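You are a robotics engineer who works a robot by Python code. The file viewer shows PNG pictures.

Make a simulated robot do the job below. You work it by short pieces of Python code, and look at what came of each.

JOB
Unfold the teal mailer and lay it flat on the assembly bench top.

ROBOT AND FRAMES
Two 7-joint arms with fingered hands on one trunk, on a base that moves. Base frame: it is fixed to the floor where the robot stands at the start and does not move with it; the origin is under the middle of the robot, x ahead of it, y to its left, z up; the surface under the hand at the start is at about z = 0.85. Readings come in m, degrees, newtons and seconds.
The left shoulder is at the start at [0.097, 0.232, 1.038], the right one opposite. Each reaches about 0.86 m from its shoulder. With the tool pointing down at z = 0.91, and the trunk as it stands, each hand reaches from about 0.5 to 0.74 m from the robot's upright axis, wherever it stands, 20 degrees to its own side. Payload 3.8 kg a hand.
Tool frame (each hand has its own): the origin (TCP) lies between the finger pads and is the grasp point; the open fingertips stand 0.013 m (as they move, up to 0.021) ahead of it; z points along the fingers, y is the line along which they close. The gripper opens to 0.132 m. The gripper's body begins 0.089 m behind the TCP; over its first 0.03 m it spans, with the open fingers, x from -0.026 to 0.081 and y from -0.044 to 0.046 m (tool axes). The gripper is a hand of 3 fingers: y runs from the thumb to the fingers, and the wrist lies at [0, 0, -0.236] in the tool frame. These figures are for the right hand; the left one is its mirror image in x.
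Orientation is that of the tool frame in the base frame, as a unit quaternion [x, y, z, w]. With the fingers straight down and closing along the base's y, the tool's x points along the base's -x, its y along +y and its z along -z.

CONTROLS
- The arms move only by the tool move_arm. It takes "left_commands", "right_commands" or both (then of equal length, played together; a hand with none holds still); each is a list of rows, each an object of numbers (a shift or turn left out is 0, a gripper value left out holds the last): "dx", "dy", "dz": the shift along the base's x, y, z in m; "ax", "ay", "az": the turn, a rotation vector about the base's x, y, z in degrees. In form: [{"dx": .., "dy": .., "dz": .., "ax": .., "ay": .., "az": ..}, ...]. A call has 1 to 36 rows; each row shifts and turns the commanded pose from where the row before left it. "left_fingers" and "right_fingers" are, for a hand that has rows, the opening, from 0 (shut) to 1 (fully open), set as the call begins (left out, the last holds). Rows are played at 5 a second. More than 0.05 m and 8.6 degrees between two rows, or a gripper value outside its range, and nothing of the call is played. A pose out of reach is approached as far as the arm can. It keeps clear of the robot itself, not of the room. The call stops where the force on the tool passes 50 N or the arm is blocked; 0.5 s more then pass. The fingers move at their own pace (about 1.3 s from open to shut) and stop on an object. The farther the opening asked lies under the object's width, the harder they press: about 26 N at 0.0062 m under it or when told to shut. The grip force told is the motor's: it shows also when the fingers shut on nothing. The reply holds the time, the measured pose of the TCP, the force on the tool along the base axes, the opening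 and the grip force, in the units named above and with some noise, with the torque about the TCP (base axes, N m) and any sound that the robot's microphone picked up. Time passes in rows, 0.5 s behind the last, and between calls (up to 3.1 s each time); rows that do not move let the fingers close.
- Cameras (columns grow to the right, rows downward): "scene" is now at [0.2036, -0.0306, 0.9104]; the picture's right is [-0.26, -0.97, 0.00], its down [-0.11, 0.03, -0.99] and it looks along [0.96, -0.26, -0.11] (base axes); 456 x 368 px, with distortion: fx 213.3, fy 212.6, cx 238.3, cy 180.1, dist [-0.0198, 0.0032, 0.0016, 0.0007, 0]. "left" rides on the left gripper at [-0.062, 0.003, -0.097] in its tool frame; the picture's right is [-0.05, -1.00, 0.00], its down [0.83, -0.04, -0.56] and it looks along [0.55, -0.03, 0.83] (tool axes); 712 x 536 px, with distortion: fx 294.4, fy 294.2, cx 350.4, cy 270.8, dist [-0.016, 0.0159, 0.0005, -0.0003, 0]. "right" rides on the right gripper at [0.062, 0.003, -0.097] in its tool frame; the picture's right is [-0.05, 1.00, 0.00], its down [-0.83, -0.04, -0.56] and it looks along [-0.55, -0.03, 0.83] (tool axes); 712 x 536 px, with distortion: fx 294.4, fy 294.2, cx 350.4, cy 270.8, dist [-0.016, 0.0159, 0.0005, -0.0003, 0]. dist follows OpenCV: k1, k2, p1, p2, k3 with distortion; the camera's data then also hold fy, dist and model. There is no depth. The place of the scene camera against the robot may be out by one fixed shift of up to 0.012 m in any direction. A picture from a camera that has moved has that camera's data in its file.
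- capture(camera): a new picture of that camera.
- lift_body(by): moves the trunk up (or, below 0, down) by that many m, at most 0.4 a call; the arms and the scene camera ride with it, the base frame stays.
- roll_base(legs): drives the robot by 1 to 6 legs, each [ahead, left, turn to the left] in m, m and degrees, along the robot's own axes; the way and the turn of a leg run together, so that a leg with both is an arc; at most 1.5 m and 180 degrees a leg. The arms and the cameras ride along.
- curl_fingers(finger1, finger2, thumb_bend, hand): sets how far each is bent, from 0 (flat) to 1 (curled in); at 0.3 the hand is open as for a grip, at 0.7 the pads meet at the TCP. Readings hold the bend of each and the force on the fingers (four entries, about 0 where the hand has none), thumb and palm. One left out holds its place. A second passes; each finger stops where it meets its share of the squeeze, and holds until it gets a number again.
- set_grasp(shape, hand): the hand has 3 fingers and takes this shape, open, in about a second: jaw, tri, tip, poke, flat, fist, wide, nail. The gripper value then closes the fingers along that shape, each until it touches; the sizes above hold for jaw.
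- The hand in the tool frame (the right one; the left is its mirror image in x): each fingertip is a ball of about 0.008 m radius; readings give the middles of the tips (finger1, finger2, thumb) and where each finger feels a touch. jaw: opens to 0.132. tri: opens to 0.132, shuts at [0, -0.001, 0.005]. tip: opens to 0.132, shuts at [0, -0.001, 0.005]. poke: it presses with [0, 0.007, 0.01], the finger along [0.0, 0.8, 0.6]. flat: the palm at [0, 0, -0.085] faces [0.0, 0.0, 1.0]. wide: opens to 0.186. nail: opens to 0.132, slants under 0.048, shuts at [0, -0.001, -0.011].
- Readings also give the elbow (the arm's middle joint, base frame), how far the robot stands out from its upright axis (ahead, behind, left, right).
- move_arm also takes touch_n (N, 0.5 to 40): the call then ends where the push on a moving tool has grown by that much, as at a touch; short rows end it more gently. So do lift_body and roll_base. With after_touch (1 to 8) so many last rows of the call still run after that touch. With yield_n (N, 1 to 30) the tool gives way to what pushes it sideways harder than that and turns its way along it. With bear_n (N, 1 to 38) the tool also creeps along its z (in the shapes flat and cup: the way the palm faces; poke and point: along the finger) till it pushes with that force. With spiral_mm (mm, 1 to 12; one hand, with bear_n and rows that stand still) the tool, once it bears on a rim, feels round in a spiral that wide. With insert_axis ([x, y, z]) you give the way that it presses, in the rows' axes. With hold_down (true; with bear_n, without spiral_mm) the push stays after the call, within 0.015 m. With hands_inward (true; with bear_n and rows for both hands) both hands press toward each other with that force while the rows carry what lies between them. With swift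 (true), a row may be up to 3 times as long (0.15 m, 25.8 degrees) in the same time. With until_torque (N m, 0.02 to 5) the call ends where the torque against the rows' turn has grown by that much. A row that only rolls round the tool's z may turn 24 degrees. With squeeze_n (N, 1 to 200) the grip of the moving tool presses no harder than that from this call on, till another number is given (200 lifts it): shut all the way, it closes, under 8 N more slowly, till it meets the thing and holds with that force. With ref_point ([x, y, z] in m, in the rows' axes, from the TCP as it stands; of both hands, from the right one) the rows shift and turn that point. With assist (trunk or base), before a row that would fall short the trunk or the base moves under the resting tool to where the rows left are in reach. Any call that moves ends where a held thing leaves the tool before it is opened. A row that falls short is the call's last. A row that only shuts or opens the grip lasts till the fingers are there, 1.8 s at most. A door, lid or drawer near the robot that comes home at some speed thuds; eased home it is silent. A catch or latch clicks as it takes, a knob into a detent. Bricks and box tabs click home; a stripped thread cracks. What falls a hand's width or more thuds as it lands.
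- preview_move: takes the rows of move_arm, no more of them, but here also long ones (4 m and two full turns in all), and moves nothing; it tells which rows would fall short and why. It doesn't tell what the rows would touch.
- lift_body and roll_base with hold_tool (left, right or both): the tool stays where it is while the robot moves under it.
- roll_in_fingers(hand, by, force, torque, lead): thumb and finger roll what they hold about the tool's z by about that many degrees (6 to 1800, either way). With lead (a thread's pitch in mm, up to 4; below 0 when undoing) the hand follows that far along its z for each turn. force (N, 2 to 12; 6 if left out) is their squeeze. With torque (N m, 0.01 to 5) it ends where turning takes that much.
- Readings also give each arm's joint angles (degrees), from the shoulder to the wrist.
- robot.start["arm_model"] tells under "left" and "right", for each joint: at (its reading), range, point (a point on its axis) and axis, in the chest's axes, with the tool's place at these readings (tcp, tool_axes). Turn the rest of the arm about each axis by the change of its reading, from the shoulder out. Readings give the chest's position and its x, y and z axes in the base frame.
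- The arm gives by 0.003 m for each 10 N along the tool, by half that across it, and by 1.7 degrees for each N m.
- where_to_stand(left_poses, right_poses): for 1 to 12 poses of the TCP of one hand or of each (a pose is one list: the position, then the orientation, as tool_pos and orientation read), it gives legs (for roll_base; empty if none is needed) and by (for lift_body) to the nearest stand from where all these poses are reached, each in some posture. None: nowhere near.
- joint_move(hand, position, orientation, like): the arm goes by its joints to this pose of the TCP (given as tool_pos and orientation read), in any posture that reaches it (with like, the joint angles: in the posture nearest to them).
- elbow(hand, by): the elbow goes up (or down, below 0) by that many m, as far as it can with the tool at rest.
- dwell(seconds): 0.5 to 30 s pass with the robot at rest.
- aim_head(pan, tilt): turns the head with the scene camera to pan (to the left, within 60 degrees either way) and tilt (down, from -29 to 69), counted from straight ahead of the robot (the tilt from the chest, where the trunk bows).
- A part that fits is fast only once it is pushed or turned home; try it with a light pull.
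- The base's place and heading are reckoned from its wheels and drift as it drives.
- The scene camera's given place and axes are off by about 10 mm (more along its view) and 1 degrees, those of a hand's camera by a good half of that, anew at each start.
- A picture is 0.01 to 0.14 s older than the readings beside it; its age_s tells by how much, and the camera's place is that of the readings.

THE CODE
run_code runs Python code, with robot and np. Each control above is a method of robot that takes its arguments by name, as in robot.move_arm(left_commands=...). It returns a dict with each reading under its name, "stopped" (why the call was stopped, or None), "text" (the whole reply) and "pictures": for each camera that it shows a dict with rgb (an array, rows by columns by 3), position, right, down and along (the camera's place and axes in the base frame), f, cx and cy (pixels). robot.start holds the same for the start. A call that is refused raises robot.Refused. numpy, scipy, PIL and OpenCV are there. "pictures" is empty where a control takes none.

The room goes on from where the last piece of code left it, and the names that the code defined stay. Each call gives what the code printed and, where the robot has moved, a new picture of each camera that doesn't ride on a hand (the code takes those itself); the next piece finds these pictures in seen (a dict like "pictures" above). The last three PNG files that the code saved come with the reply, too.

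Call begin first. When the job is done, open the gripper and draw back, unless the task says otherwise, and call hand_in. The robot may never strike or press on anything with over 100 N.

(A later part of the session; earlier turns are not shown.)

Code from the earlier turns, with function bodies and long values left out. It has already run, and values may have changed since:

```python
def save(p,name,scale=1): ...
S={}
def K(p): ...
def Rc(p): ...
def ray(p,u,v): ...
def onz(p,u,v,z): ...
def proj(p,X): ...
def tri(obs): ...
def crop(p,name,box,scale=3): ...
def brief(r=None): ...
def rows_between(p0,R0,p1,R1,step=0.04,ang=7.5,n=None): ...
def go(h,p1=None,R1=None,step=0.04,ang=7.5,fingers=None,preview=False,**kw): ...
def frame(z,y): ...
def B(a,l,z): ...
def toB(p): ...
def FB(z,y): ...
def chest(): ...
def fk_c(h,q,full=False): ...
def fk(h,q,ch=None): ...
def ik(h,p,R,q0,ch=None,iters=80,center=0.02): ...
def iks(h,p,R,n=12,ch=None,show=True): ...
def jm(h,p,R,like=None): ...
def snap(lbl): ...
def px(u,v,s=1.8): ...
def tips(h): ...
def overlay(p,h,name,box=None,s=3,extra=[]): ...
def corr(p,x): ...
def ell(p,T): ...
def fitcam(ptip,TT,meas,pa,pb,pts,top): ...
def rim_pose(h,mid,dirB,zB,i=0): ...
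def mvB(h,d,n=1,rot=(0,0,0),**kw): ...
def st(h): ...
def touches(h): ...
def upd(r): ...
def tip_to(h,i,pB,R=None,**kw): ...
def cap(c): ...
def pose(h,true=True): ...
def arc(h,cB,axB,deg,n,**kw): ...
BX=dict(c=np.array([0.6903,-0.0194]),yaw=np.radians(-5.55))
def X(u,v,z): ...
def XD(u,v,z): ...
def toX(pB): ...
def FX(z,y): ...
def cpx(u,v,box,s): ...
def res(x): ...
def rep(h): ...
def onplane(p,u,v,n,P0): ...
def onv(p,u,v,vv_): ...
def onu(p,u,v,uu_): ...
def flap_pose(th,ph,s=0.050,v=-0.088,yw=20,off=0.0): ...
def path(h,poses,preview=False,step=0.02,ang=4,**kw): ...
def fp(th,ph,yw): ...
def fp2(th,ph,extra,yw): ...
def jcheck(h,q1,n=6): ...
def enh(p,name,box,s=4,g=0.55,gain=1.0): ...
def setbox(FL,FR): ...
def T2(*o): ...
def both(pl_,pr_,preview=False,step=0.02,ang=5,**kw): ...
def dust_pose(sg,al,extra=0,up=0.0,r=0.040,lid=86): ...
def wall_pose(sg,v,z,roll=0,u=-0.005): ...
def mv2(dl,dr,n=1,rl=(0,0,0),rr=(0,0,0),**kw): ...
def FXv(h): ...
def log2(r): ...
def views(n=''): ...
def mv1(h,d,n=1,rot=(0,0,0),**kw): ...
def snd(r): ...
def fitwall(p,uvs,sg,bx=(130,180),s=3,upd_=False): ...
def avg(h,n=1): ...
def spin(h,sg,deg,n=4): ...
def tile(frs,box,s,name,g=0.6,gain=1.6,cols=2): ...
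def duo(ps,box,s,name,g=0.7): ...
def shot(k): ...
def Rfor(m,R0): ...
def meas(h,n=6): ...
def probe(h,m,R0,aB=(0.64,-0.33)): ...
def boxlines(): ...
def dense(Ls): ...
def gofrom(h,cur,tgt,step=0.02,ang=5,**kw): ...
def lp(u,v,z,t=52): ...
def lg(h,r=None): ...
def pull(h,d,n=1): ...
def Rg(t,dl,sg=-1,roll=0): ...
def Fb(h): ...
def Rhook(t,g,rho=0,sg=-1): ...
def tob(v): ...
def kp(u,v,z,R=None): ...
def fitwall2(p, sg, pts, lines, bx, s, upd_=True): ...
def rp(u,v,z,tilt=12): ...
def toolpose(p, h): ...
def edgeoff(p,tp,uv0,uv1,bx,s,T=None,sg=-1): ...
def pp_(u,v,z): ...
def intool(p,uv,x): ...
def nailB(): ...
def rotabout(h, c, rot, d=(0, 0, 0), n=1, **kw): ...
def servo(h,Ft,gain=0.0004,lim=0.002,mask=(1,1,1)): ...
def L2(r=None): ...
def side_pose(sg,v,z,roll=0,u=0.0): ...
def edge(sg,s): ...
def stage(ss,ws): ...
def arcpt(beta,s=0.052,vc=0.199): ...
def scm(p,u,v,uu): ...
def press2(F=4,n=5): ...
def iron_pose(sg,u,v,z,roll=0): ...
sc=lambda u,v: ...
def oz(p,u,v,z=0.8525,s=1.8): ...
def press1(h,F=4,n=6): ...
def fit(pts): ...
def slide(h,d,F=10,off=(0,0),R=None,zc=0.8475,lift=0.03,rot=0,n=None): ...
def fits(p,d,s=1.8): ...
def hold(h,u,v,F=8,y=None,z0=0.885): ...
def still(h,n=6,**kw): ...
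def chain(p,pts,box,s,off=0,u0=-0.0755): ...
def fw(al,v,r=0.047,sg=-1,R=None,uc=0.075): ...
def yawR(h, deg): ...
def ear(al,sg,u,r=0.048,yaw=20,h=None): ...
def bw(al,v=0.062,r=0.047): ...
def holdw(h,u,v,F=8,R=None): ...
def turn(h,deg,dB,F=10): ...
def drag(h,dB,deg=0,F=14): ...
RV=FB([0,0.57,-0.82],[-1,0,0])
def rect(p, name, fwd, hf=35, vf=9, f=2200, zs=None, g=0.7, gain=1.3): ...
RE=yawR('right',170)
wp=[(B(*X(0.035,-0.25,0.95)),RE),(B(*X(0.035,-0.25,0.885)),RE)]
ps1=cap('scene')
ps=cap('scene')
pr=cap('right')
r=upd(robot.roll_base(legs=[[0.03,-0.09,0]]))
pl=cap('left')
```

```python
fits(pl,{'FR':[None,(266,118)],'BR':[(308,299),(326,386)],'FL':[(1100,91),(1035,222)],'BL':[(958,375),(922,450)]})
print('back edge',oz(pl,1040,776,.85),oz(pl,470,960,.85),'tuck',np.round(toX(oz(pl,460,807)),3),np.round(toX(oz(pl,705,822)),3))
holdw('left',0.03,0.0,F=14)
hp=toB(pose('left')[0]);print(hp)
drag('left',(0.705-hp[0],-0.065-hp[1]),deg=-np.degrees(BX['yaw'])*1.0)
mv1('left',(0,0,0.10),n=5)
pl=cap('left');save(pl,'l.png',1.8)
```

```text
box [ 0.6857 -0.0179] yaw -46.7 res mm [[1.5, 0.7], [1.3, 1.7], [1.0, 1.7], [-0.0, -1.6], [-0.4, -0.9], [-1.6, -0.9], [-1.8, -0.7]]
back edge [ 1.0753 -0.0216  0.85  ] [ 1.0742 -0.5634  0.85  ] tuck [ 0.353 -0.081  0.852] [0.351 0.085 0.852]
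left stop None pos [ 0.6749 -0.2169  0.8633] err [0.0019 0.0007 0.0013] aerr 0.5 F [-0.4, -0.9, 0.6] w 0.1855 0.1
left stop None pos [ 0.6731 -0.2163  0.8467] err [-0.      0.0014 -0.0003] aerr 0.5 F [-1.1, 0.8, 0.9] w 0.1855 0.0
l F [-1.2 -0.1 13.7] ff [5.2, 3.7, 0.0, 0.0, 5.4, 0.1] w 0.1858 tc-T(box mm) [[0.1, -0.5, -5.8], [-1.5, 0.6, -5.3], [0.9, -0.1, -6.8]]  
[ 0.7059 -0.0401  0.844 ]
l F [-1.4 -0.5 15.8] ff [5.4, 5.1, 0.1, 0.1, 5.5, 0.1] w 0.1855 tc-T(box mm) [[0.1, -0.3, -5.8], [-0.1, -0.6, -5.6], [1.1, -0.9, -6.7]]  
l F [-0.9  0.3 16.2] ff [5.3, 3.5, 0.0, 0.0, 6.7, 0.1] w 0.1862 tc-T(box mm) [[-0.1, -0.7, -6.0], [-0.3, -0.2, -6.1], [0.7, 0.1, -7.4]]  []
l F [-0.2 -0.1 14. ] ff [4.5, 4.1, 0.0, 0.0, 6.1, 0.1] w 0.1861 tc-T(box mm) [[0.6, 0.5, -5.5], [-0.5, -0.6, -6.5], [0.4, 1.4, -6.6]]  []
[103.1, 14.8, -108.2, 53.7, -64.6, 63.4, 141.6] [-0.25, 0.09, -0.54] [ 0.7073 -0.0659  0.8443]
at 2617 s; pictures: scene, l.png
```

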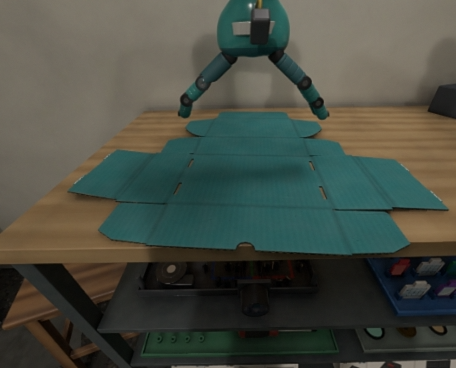

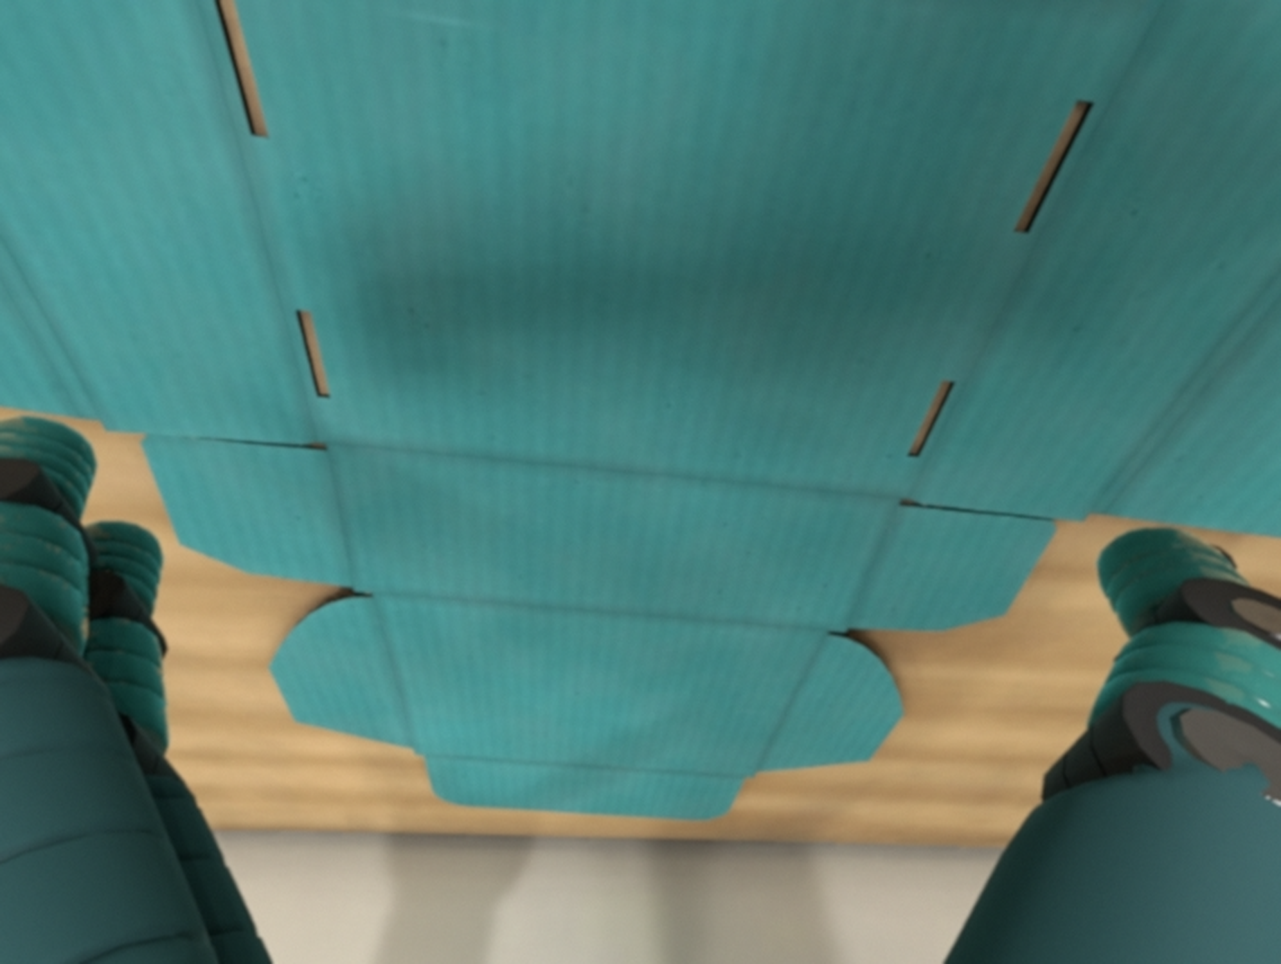

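```python
fits(pl,{'FR':[None,(259,135)],'BR':[(305,311),(323,396)],'FL':[(1084,102),(1022,231)],'BL':[(947,382),(914,455)]})
print('back edge',oz(pl,230,830,.85),oz(pl,1000,847,.85),'tuck',oz(pl,465,805),oz(pl,703,820))
psn=cap('scene');print('front edge',oz(psn,20,250,.85,1),oz(psn,440,242,.85,1),'mailer front',oz(psn,146,244,.8525,1),oz(psn,353,254,.8525,1))
holdw('left',0.03,0.0,F=14)
hp=toB(pose('left')[0]);print(hp)
drag('left',(0.701-BX['c'][0]+0.003,0.0),deg=-np.degrees(BX['yaw'])*1.1+0.7)
mv1('left',(0,0,0.10),n=5)
path('left',[(B(0.64,-0.06,1.06),FB([0,0,-1],[0,-1,0]))],step=0.03)
pl=cap('left');save(pl,'l.png',1.8)
```

```text
box [ 0.6775 -0.0601] yaw -4.2 res mm [[0.5, 2.0], [-0.2, 3.0], [-0.3, 2.2], [1.3, -1.7], [0.4, -1.4], [-0.5, -2.3], [-1.2, -1.8]]
back edge [ 1.078  -0.3455  0.85  ] [1.0662 0.2195 0.85  ] tuck [ 1.0251 -0.1652  0.8525] [ 1.0355 -0.0017  0.8525]
front edge [0.5343 0.2093 0.85  ] [ 0.5399 -0.2745  0.85  ] mailer front [0.5398 0.0631 0.8525] [ 0.5238 -0.1659  0.8525]
left stop None pos [ 0.6723 -0.2413  0.8617] err [ 0.0038 -0.0015 -0.0003] aerr 0.2 F [-0.5, 0.3, 1.6] w 0.1858 0.2
left stop None pos [ 0.6665 -0.2373  0.8473] err [-0.002   0.0025  0.0003] aerr 0.2 F [-0.3, 0.4, 1.3] w 0.1851 0.1
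l F [-1.6 -0.3 10. ] ff [2.9, 3.0, 0.1, 0.0, 3.9, 0.0] w 0.186 tc-T(box mm) [[0.5, 0.0, -5.9], [-1.1, -0.8, -6.6], [0.5, -0.4, -6.1]]  
[ 0.7055 -0.0629  0.8446]
l F [-2.5  1.  14. ] ff [3.8, 3.7, 0.0, 0.1, 6.4, 0.1] w 0.1855 tc-T(box mm) [[0.5, -0.1, -5.6], [-1.3, -0.3, -6.7], [0.2, -0.4, -6.7]]  
l F [-6.4 -0.2 18.2] ff [2.7, 6.2, 0.0, 0.0, 7.6, 0.0] w 0.1859 tc-T(box mm) [[-0.7, 0.3, -6.9], [-0.8, 0.9, -6.0], [0.2, 0.2, -7.1]]  []
[101.2, 10.7, -108.4, 41.8, -61.4, 67.0, 136.6] [-0.18, -0.08, -0.27] [ 0.7296 -0.0628  0.8448]
  err [ 0.0003 -0.0009  0.0015] aerr 0.2 [125.8, 31.2, -101.8, 78.0, -55.0, 76.3, 153.7]
left stop None B [ 0.6406 -0.0597  1.0619] F [-0.  -0.2 -0.6] ff [0.0, 0.0, 0.0, 0.0, 0.0, 0.0] w 0.1852 {}
at 2635 s; pictures: scene, l.png
```

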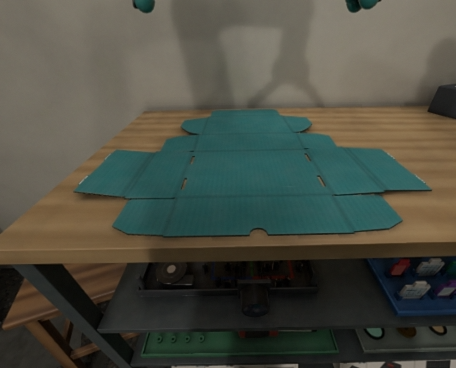

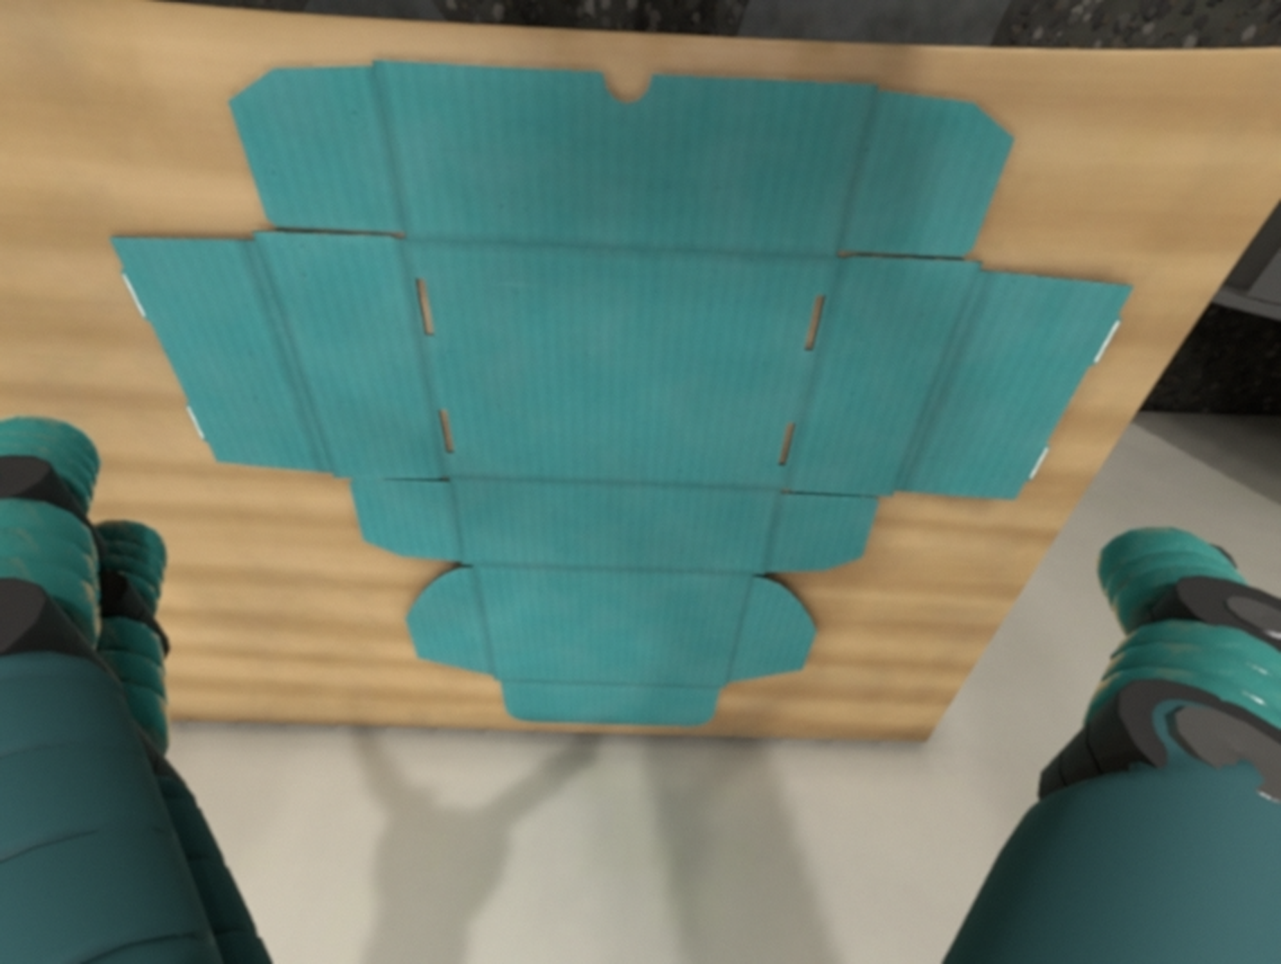

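```python
print('front',oz(pl,620,33,.85),oz(pl,600,71),'back',oz(pl,620,735,.85),oz(pl,620,724),'left',oz(pl,1175,355,.85),oz(pl,1112,342))
path('left',[(B(0.58,0.20,1.15),FB([0,0,-1],[0,-1,0]))],step=0.03)
path('right',[(B(0.56,-0.32,1.15),FB([0,0,-1],[-0.5,0.866,0]))],step=0.03,ang=6)
r=upd(robot.roll_base(legs=[[-0.12,0,0]]));print(r['stopped'],S['robot x, y, heading'])
r=upd(robot.lift_body(by=-0.15));print(r['stopped'],toB(pose('left')[0]),toB(pose('right')[0]))
upd(robot.aim_head(pan=0,tilt=0))
ps=cap('scene');print(toB(ps['position']));rect(ps,'v.png',(1,0,-0.05),hf=45,vf=12,f=950)
```

```text
front [ 0.5385 -0.0701  0.85  ] [ 0.5522 -0.0786  0.8525] back [ 1.0743 -0.0527  0.85  ] [ 1.0515 -0.0533  0.8525] left [0.6686 0.2569 0.85  ] [0.6618 0.2151 0.8525]
  err [ 0.0002  0.0028 -0.002 ] aerr 0.5 [132.7, 77.0, -104.3, 105.7, -57.6, 87.9, 139.1]
left stop None B [0.5818 0.2042 1.1496] F [-0.1 -0.3  0.3] ff [0.0, 0.0, 0.1, 0.1, 0.0, 0.0] w 0.1852 {}
  err [ 0.0007 -0.0002  0.0004] aerr 0.1 [96.7, 81.4, -56.1, 108.1, -67.9, 107.7, 113.6]
right stop None B [ 0.5621 -0.3191  1.1504] F [ 0.   0.  -0.1] ff [0.1, 0.0, 0.0, 0.0, 0.1, 0.0] w 0.1184 {}
None [0.0381, -0.0439, -15.6]
None [0.4616 0.2023 0.9995] [ 0.439  -0.3195  1.0004]
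[ 0.2431 -0.045   0.9311]
at 2646 s; pictures: scene, v.png
```

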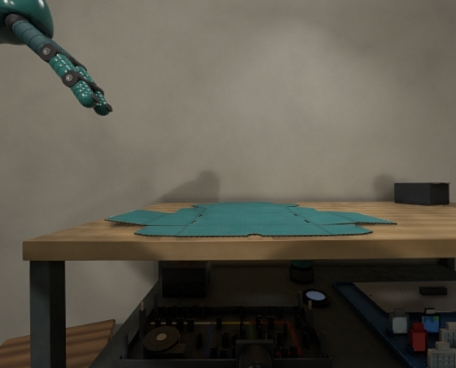

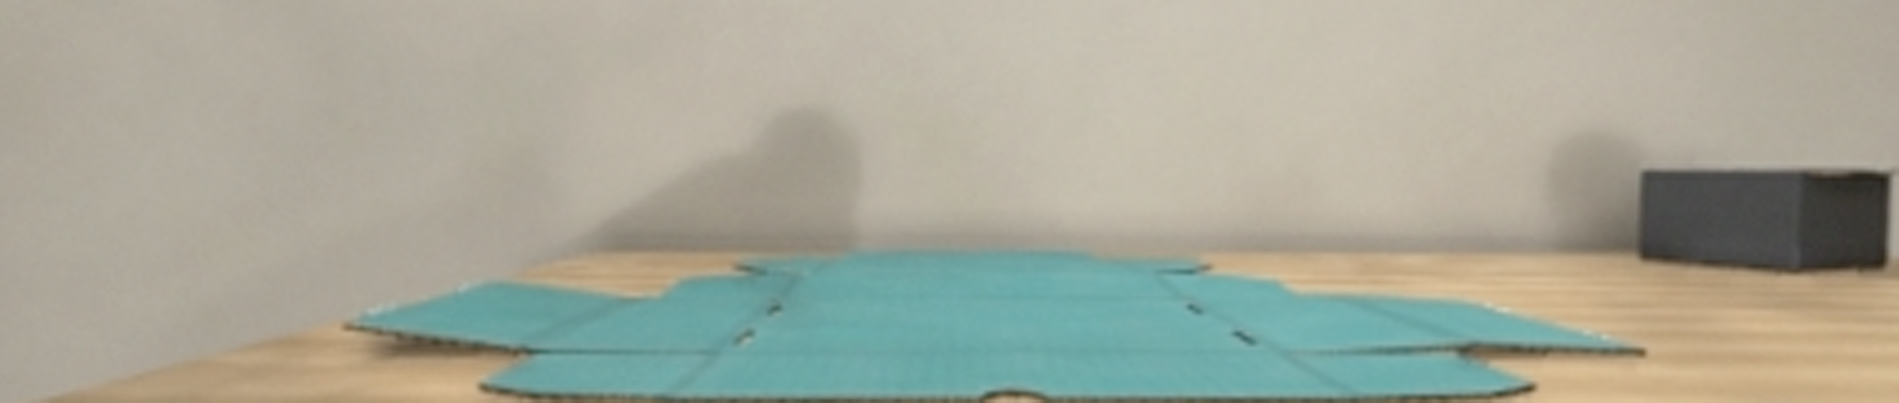

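```python
r=upd(robot.lift_body(by=-0.065));print(r['stopped'],toB(pose('left')[0]),toB(pose('right')[0]))
ps=cap('scene');print(toB(ps['position']));rect(ps,'v.png',(1,0,-0.02),hf=38,vf=8,f=1200)
```

```text
None [0.4613 0.2016 0.9338] [ 0.4392 -0.3219  0.9361]
[ 0.2383 -0.0449  0.8701]
at 2647 s; pictures: scene, v.png
```

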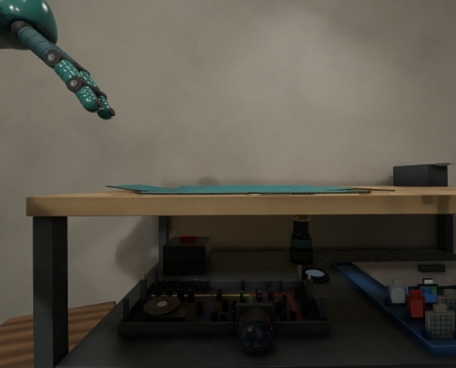

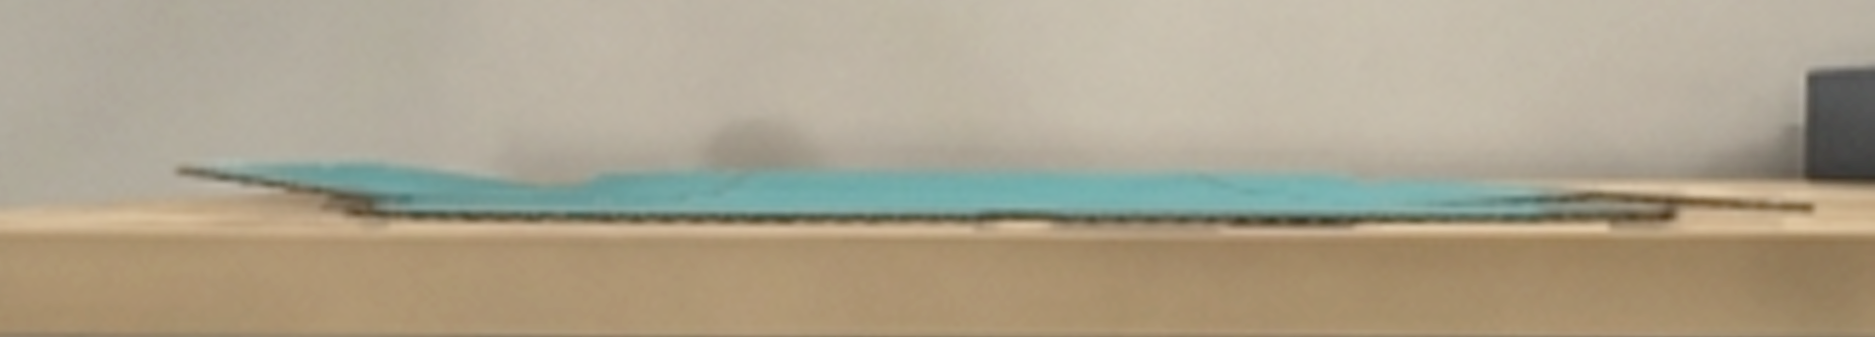

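```python
def avg(cam,n=4):
    ps_=[cap(cam) for _ in range(n)];p=dict(ps_[0]);p['rgb']=np.mean([q['rgb'] for q in ps_],0).astype(np.uint8);return p
a0=avg('scene')
for i in range(3): upd(robot.dwell(seconds=30))
a1=avg('scene')
tile([a0,a1],(95,170,200,205),9,'t.png',cols=1,gain=1.3)
tile([a0,a1],(300,170,405,205),9,'t2.png',cols=1,gain=1.3)
```

```text
at 2737 s; pictures: scene, t.png, t2.png
```

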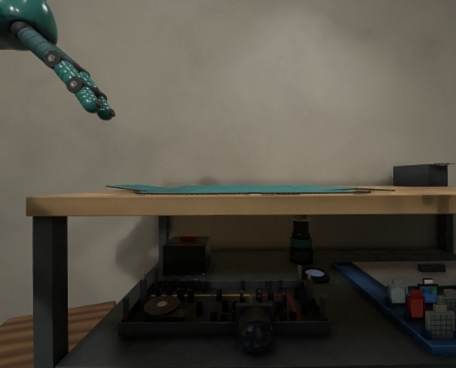

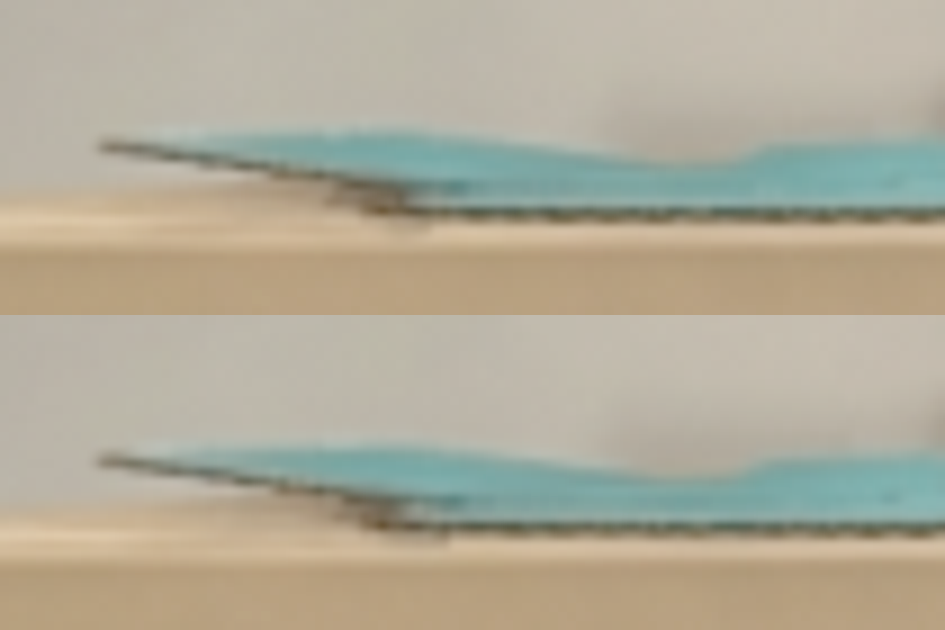

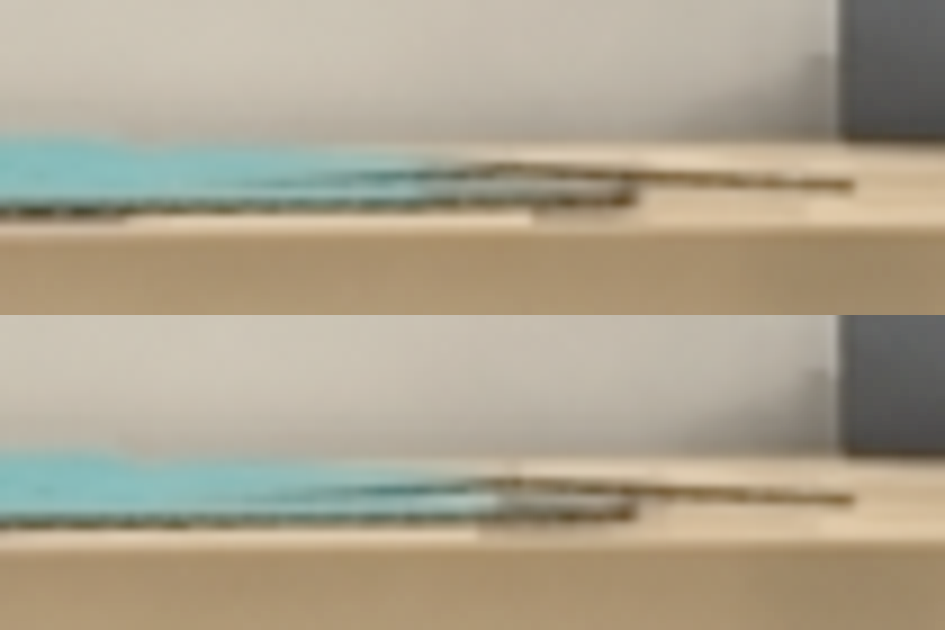

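```python
r=upd(robot.lift_body(by=0.215));print(r['stopped'],toB(pose('left')[0]),toB(pose('right')[0]),S['trunk travel left (down, up)'])
r=upd(robot.roll_base(legs=[[0.14,0.05,0.8]]));print(r['stopped'],S['robot x, y, heading'])
upd(robot.aim_head(pan=5,tilt=32))
upd(robot.set_grasp(shape='jaw',hand='left'))
path('left',[(B(0.66,0.33,1.05),FB([0,0,-1],[-0.34,-0.94,0]))],step=0.03);still('left',10,left_fingers=0.0)
upd(robot.set_grasp(shape='wide',hand='right'));still('right',6)
path('right',[(B(0.70,-0.07,0.96),FB([0,0,-1],[0,1,0]))],step=0.03)
pr=cap('right');save(pr,'r.png',1.8)
```

```text
None [0.4626 0.2017 1.1464] [ 0.4412 -0.3206  1.1485] [-0.476, 0.006]
None [0.1867, -0.0304, -14.4]
  err [-0.0009 -0.0004 -0.0019] aerr 0.1 [85.1, 75.2, -58.9, 96.9, -81.8, 99.1, 112.1]
left stop None B [0.6592 0.3308 1.0482] F [ 0.  -0.5 -0.8] ff [0.0, 0.0, 0.1, 0.1, 0.0, 0.1] w 0.1316 {}
  err [ 0.0024  0.0003 -0.0011] aerr 0.3 [91.0, 41.0, -70.4, 82.8, -90.7, 90.8, 150.4]
right stop None B [ 0.7041 -0.0695  0.9585] F [0.4 0.3 0.8] ff [0.0, 0.0, 0.0, 0.1, 0.0, 0.0] w 0.1852 {}
at 2758 s; pictures: scene, r.png
```

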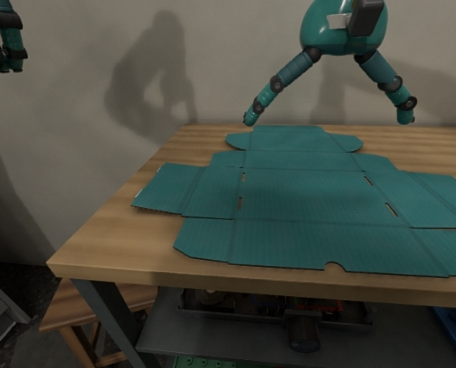

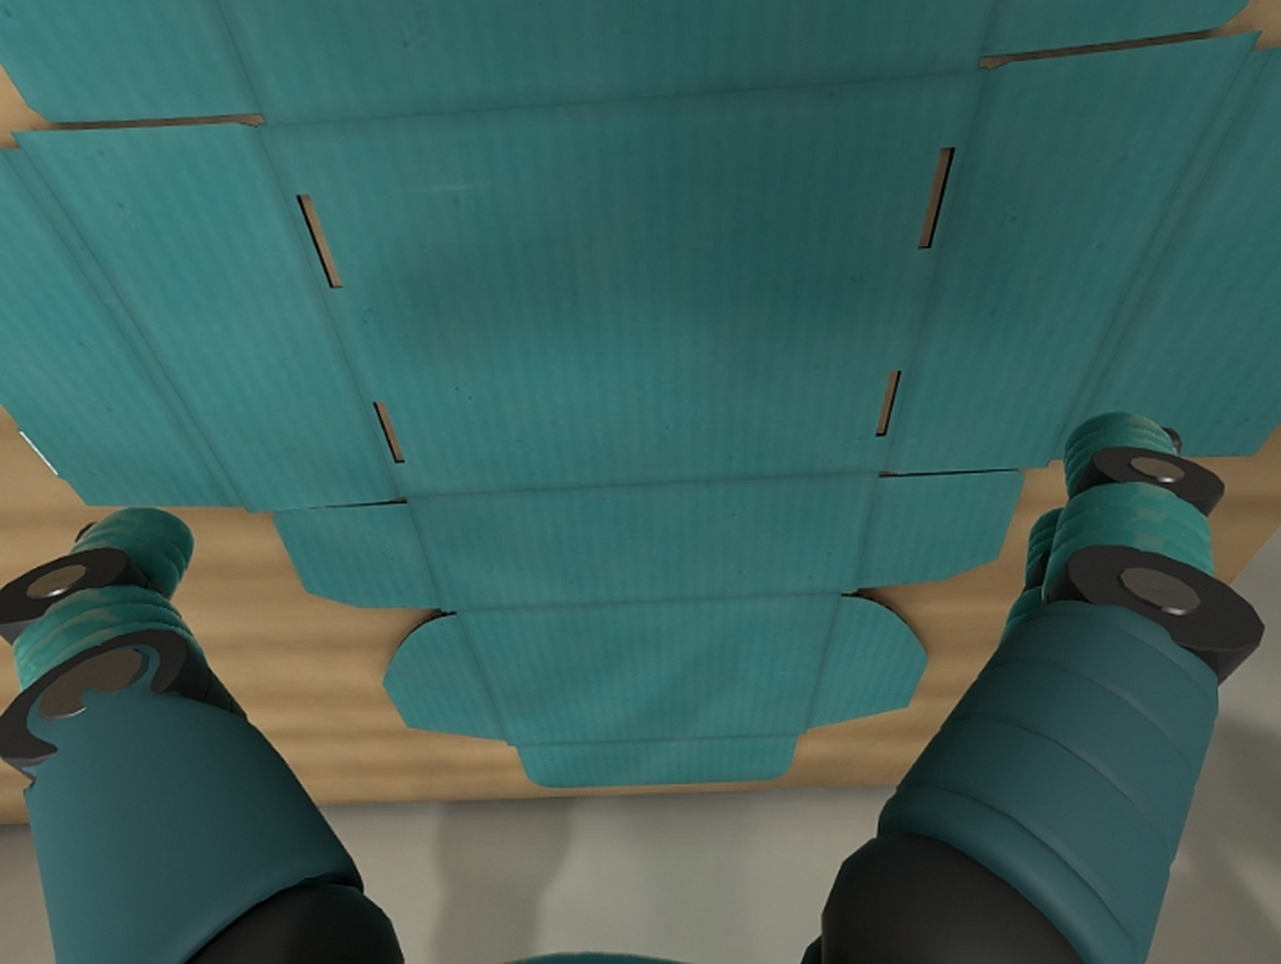

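```python
fits(pr,{'FR':[(303,195),(336,287)],'BR':[(378,402),(399,462)],'FL':[(948,148),(925,248)],'BL':[(896,371),(881,435)]})
holdw('right',0.035,-0.015,F=14)
drag('right',(-0.004,0.15))
mv1('right',(-0.02,-0.02,0.10),n=5)
pr=cap('right');save(pr,'r.png',1.8);pl=cap('left');save(pl,'l.png',1.8)
```

```text
box [ 0.7002 -0.0689] yaw 1.4 res mm [[0.4, 1.5], [0.1, 1.2], [-0.3, 1.1], [0.1, 0.6], [1.1, -0.9], [0.5, -0.8], [-0.9, -1.2], [-1.1, -1.5]]
right stop None pos [ 0.6882 -0.2661  0.8601] err [-0.0022  0.0009 -0.0019] aerr 0.5 F [-0.2, 1.0, -0.9] w 0.1852 0.1
right stop None pos [ 0.6915 -0.2684  0.8485] err [ 0.0011 -0.0014  0.0015] aerr 0.3 F [-0.3, -0.2, 0.1] w 0.1852 0.0
r F [-1.3 -0.4 10. ] ff [3.5, 2.9, 0.0, 0.1, 3.6, 0.0] w 0.1859 tc-T(box mm) [[0.0, 0.5, -5.7], [-1.4, -1.1, -5.7], [-0.5, 0.7, -7.9]]  
r F [-0.8 -0.2 14.9] ff [5.8, 4.0, 0.0, 0.1, 4.7, 0.0] w 0.1858 tc-T(box mm) [[-0.0, 0.7, -6.1], [-0.5, -1.2, -7.0], [-1.2, -0.8, -6.3]]  
r F [-0.4 -4.8 14.9] ff [8.7, 0.4, 0.0, 0.1, 5.1, 0.0] w 0.1859 tc-T(box mm) [[0.0, -1.9, -5.0], [-1.1, 0.4, -8.4], [-0.8, -0.0, -6.0]]  []
r F [-0.3 -5.5 16.8] ff [5.0, 5.9, 0.1, 0.0, 6.7, 0.0] w 0.1854 tc-T(box mm) [[0.4, 0.8, -6.3], [-0.8, -0.6, -4.9], [-0.2, 0.9, -7.1]]  []
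[89.7, 9.5, -74.8, 43.1, -97.2, 80.4, 140.2] [0.42, -0.11, -0.08] [0.7373 0.0647 0.8461]
at 2785 s; pictures: scene, r.png, l.png
```

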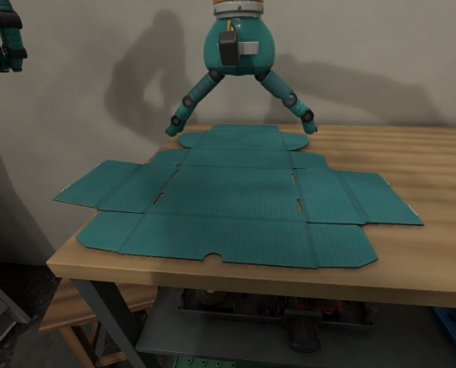

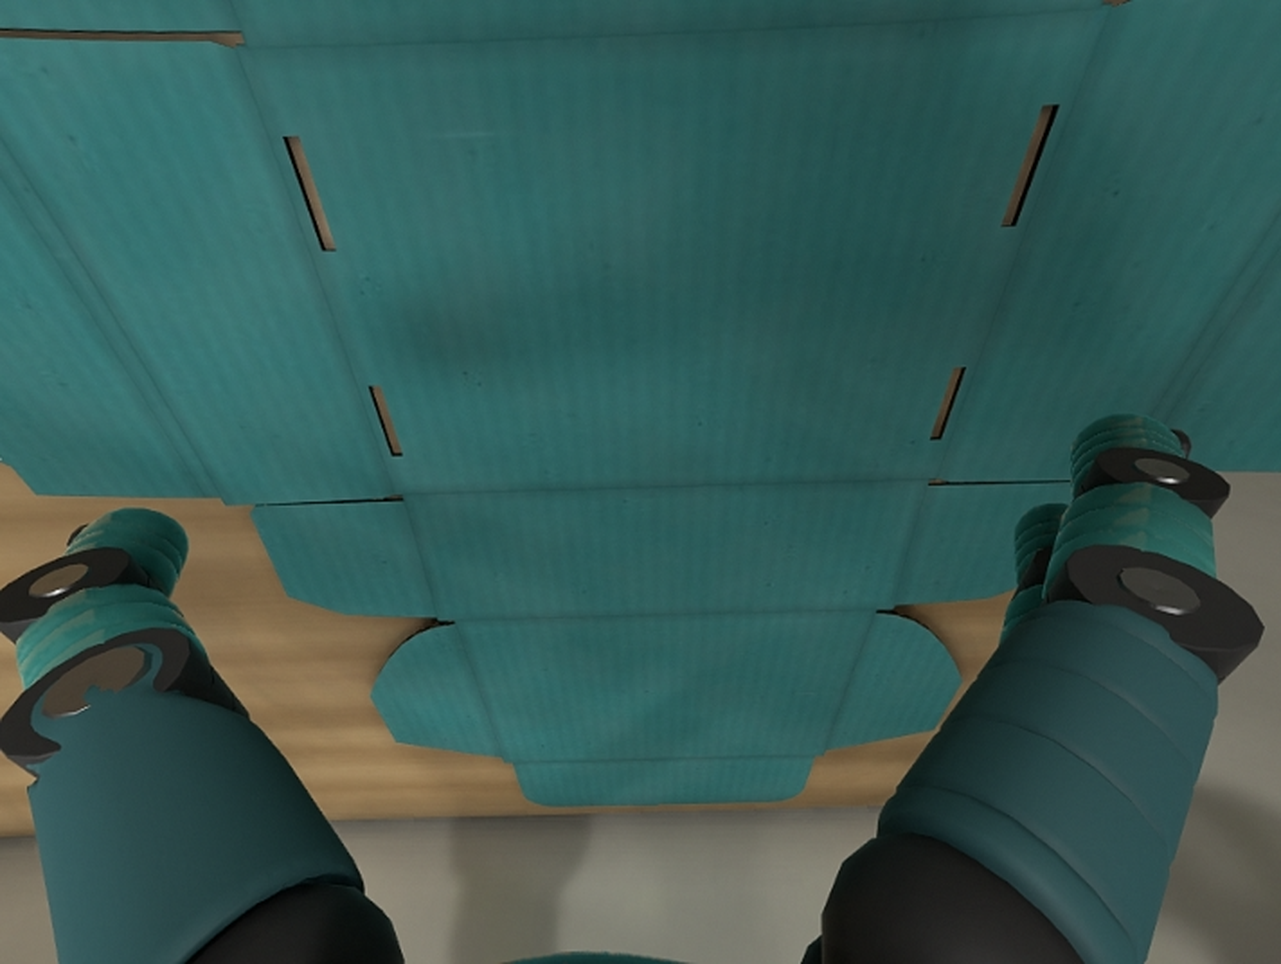

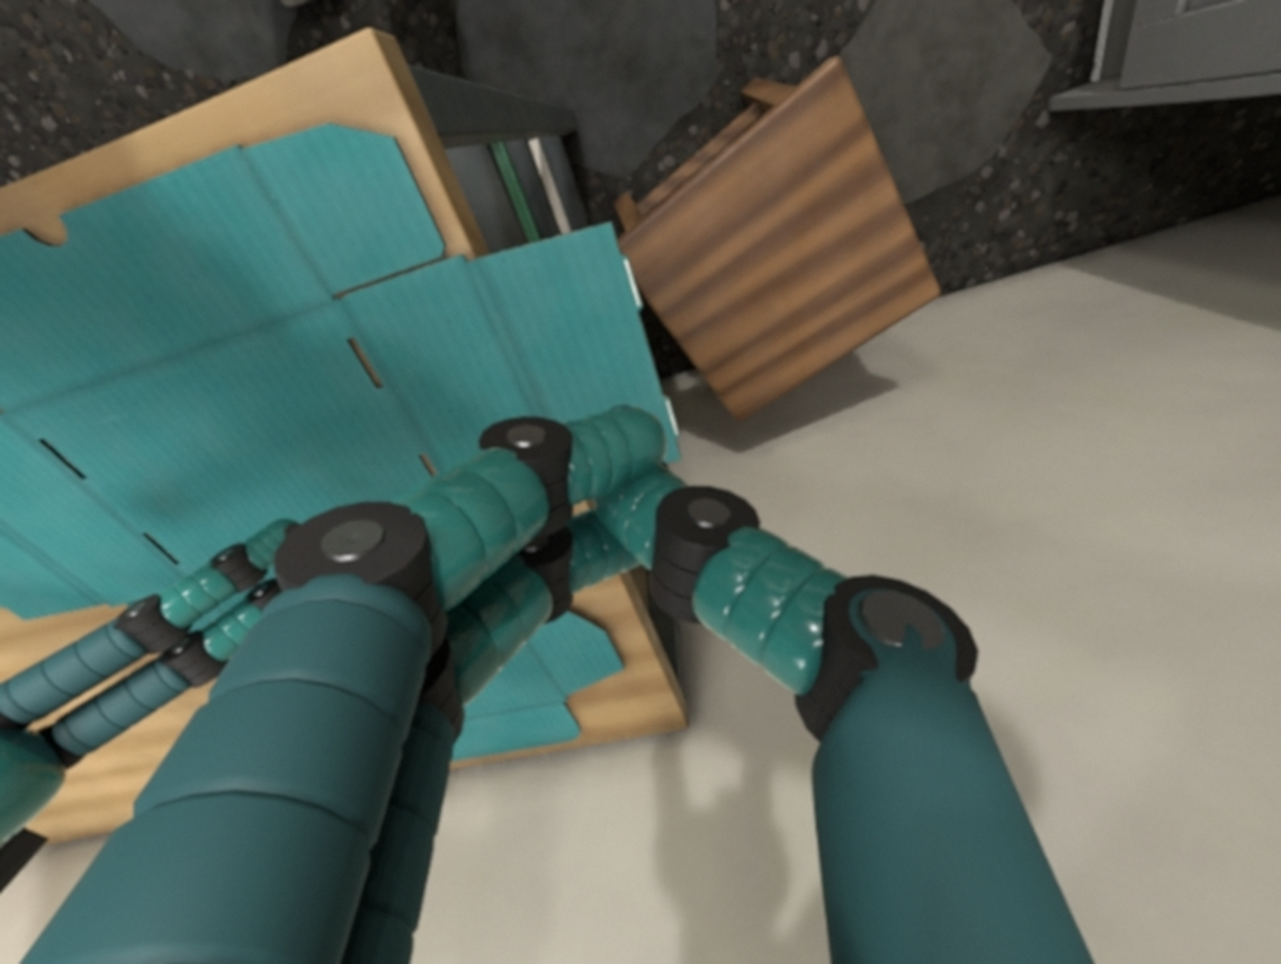

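```python
fits(pr,{'FR':[(291,137),(328,250)],'BR':[(376,386),(396,455)],'FL':[(1050,105),(1009,226)],'BL':[(960,367),(936,439)]})
print('edge',np.round(toX(oz(pl,470,252,.85)),4),'rim corner',np.round(toX(oz(pl,462,257)),4))
holdw('right',0.02,-0.02,F=14)
drag('right',(-0.006,0.012))
mv1('right',(0,0,0.002));lg('right')
upd(robot.aim_head(pan=20,tilt=25))
pl=cap('left');save(pl,'l.png',1.8);ps0=cap('scene')
```

```text
box [0.6995 0.0617] yaw 0.9 res mm [[0.3, 1.4], [-0.0, 0.9], [-0.3, 1.8], [0.2, 0.6], [1.0, -1.1], [0.6, -0.8], [-0.9, -1.3], [-0.7, -1.4]]
edge [-0.0741  0.1962  0.85  ] rim corner [-0.0734  0.192   0.8525]
right stop None pos [ 0.7074 -0.1428  0.8627] err [ 0.0005 -0.0007  0.0007] aerr 0.3 F [-0.2, -0.8, 0.4] w 0.1848 0.0
right stop None pos [ 0.7071 -0.1423  0.848 ] err [ 0.0001 -0.0003  0.001 ] aerr 0.4 F [-0.2, -0.7, 0.9] w 0.186 0.1
r F [ 0.4 -1.6 14.2] ff [4.4, 3.6, 0.1, 0.0, 6.5, 0.1] w 0.1857 tc-T(box mm) [[-0.1, 0.5, -5.2], [-0.5, 0.7, -6.0], [-0.6, -0.0, -7.5]]  
r F [ 0.4 -1.6 14.2] ff [4.4, 3.6, 0.1, 0.0, 6.5, 0.1] w 0.1857 tc-T(box mm) [[-0.1, 0.5, -5.2], [-0.5, 0.7, -6.0], [-0.6, -0.0, -7.5]]  
r F [ 3.  -4.1 12.6] ff [5.5, 0.9, 0.1, 0.0, 5.6, 0.0] w 0.1857 tc-T(box mm) [[-0.6, 1.3, -5.7], [-0.4, 0.4, -6.7], [0.2, -0.5, -7.4]]  []
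[88.1, 15.5, -75.7, 55.7, -97.6, 81.3, 146.9] [0.16, 0.05, -0.01] [0.7165 0.0504 0.8454]
r F [ 2.  -2.4  9.8] ff [5.8, 0.0, 0.0, 0.1, 4.6, 0.0] w 0.1856 tc-T(box mm) [[-0.4, 0.9, -5.6], None, [-0.4, 0.6, -7.1]]
at 2798 s; pictures: scene, l.png
```

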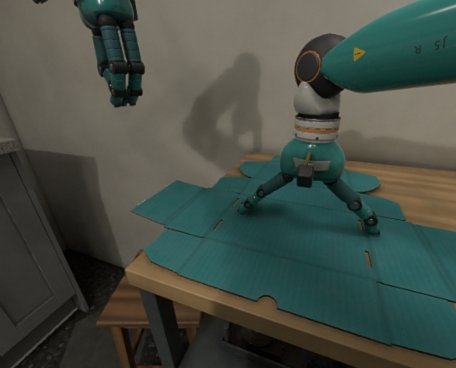

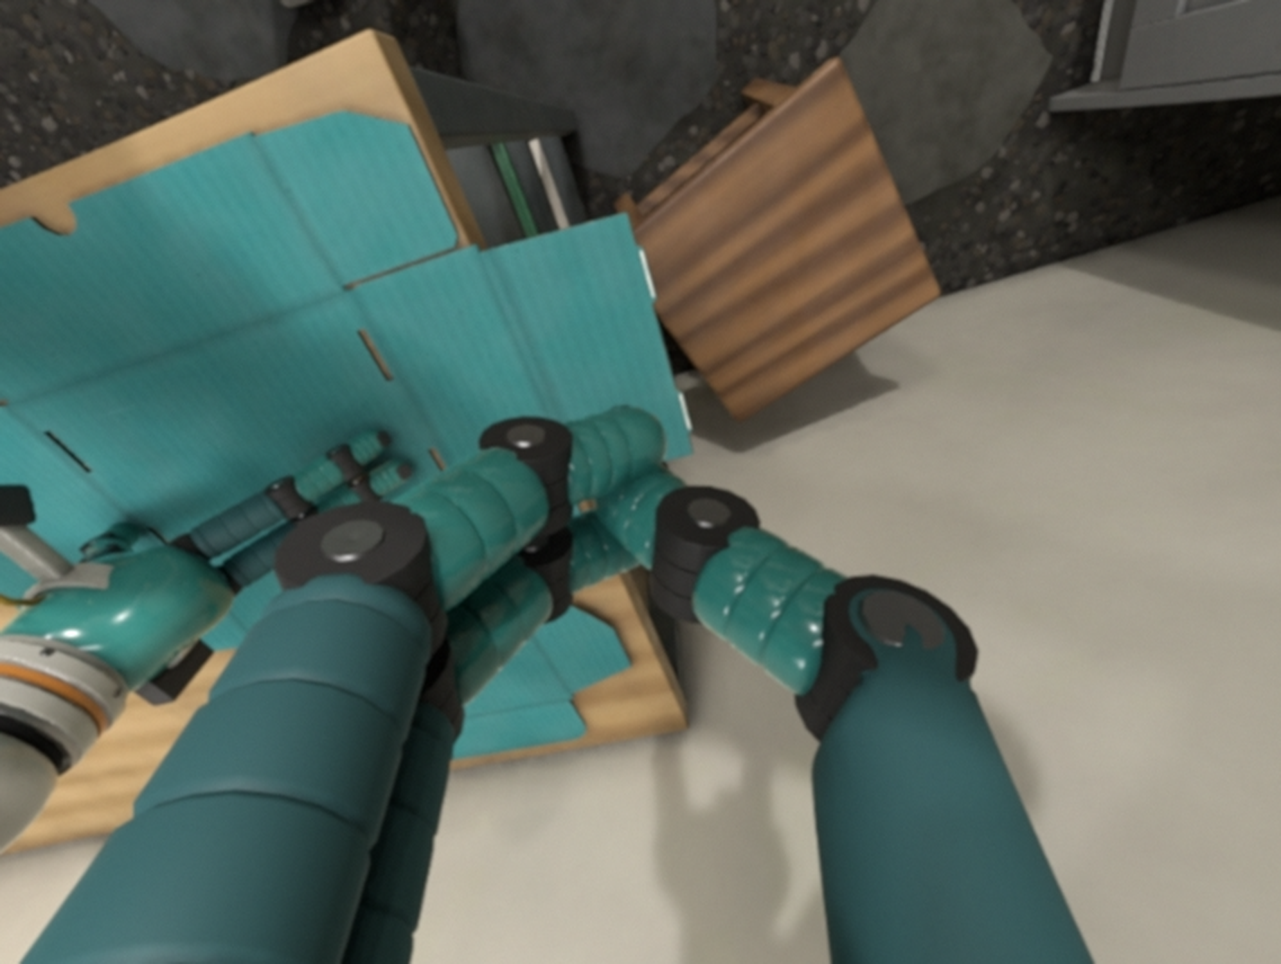

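```python
BX.update(c=BX['c']+np.array([-0.004,0.007]))
RL=FX([0,0,-1],[0,-1,0])
path('left',[(B(*X(0,0.253,0.95)),RL),(B(*X(0,0.252,0.885)),RL)],step=0.025)
path('left',[(B(*X(0,0.250,0.86)),RL),(B(*X(0,0.243,0.834)),RL)],step=0.003);rep('left');still('left',10)
ps1=avg('scene',2)
path('left',[(B(*X(0,0.25,0.87)),RL)],step=0.003)
path('left',[(B(*X(0,0.253,0.97)),RL)],step=0.02)
ps=avg('scene',3)
bx=(120,160,240,260);tile([ps0,ps1,ps],bx,5,'t.png',cols=3,gain=1.3)
```

```text
err [ 0.0016 -0.0022 -0.0001] aerr 0.6 [74.2, 65.0, -67.5, 89.1, -93.2, 82.7, 130.1]
left stop None B [0.6942 0.32   0.885 ] F [ 0.9  0.2 -0.1] ff [0.0, 0.0, 0.1, 0.0, 0.0, 0.1] w 0.0 {}
  err [-0.0013  0.0042  0.0012] aerr 0.3 [70.0, 62.5, -69.0, 87.8, -97.0, 77.4, 131.1]
left stop None B [0.6903 0.3147 0.8343] F [-0.   0.9  1.1] ff [0.0, 0.0, 0.0, 0.1, 0.1, 0.0] w 0.0 {}
  tips [[-0.0134, 0.2477, 0.8323], [0.0111, 0.2475, 0.8319], [-0.0017, 0.2495, 0.8342]] touch []
  err [-0.0011 -0.0026 -0.0001] aerr 0.4 [72.5, 64.4, -67.4, 89.2, -94.3, 81.0, 130.9]
left stop None B [0.6921 0.316  0.8694] F [ 0.4  0.  -0.6] ff [0.1, 0.0, 0.0, 0.0, 0.0, 0.0] w 0.0 {}
  err [ 0.0005  0.0016 -0.0013] aerr 0.3 [80.3, 68.6, -63.3, 90.6, -88.3, 91.4, 130.4]
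left stop None B [0.6935 0.323  0.9683] F [0.6 0.1 0.3] ff [0.1, 0.1, 0.0, 0.1, 0.1, 0.0] w 0.0 {}
at 2812 s; pictures: scene, t.png
```

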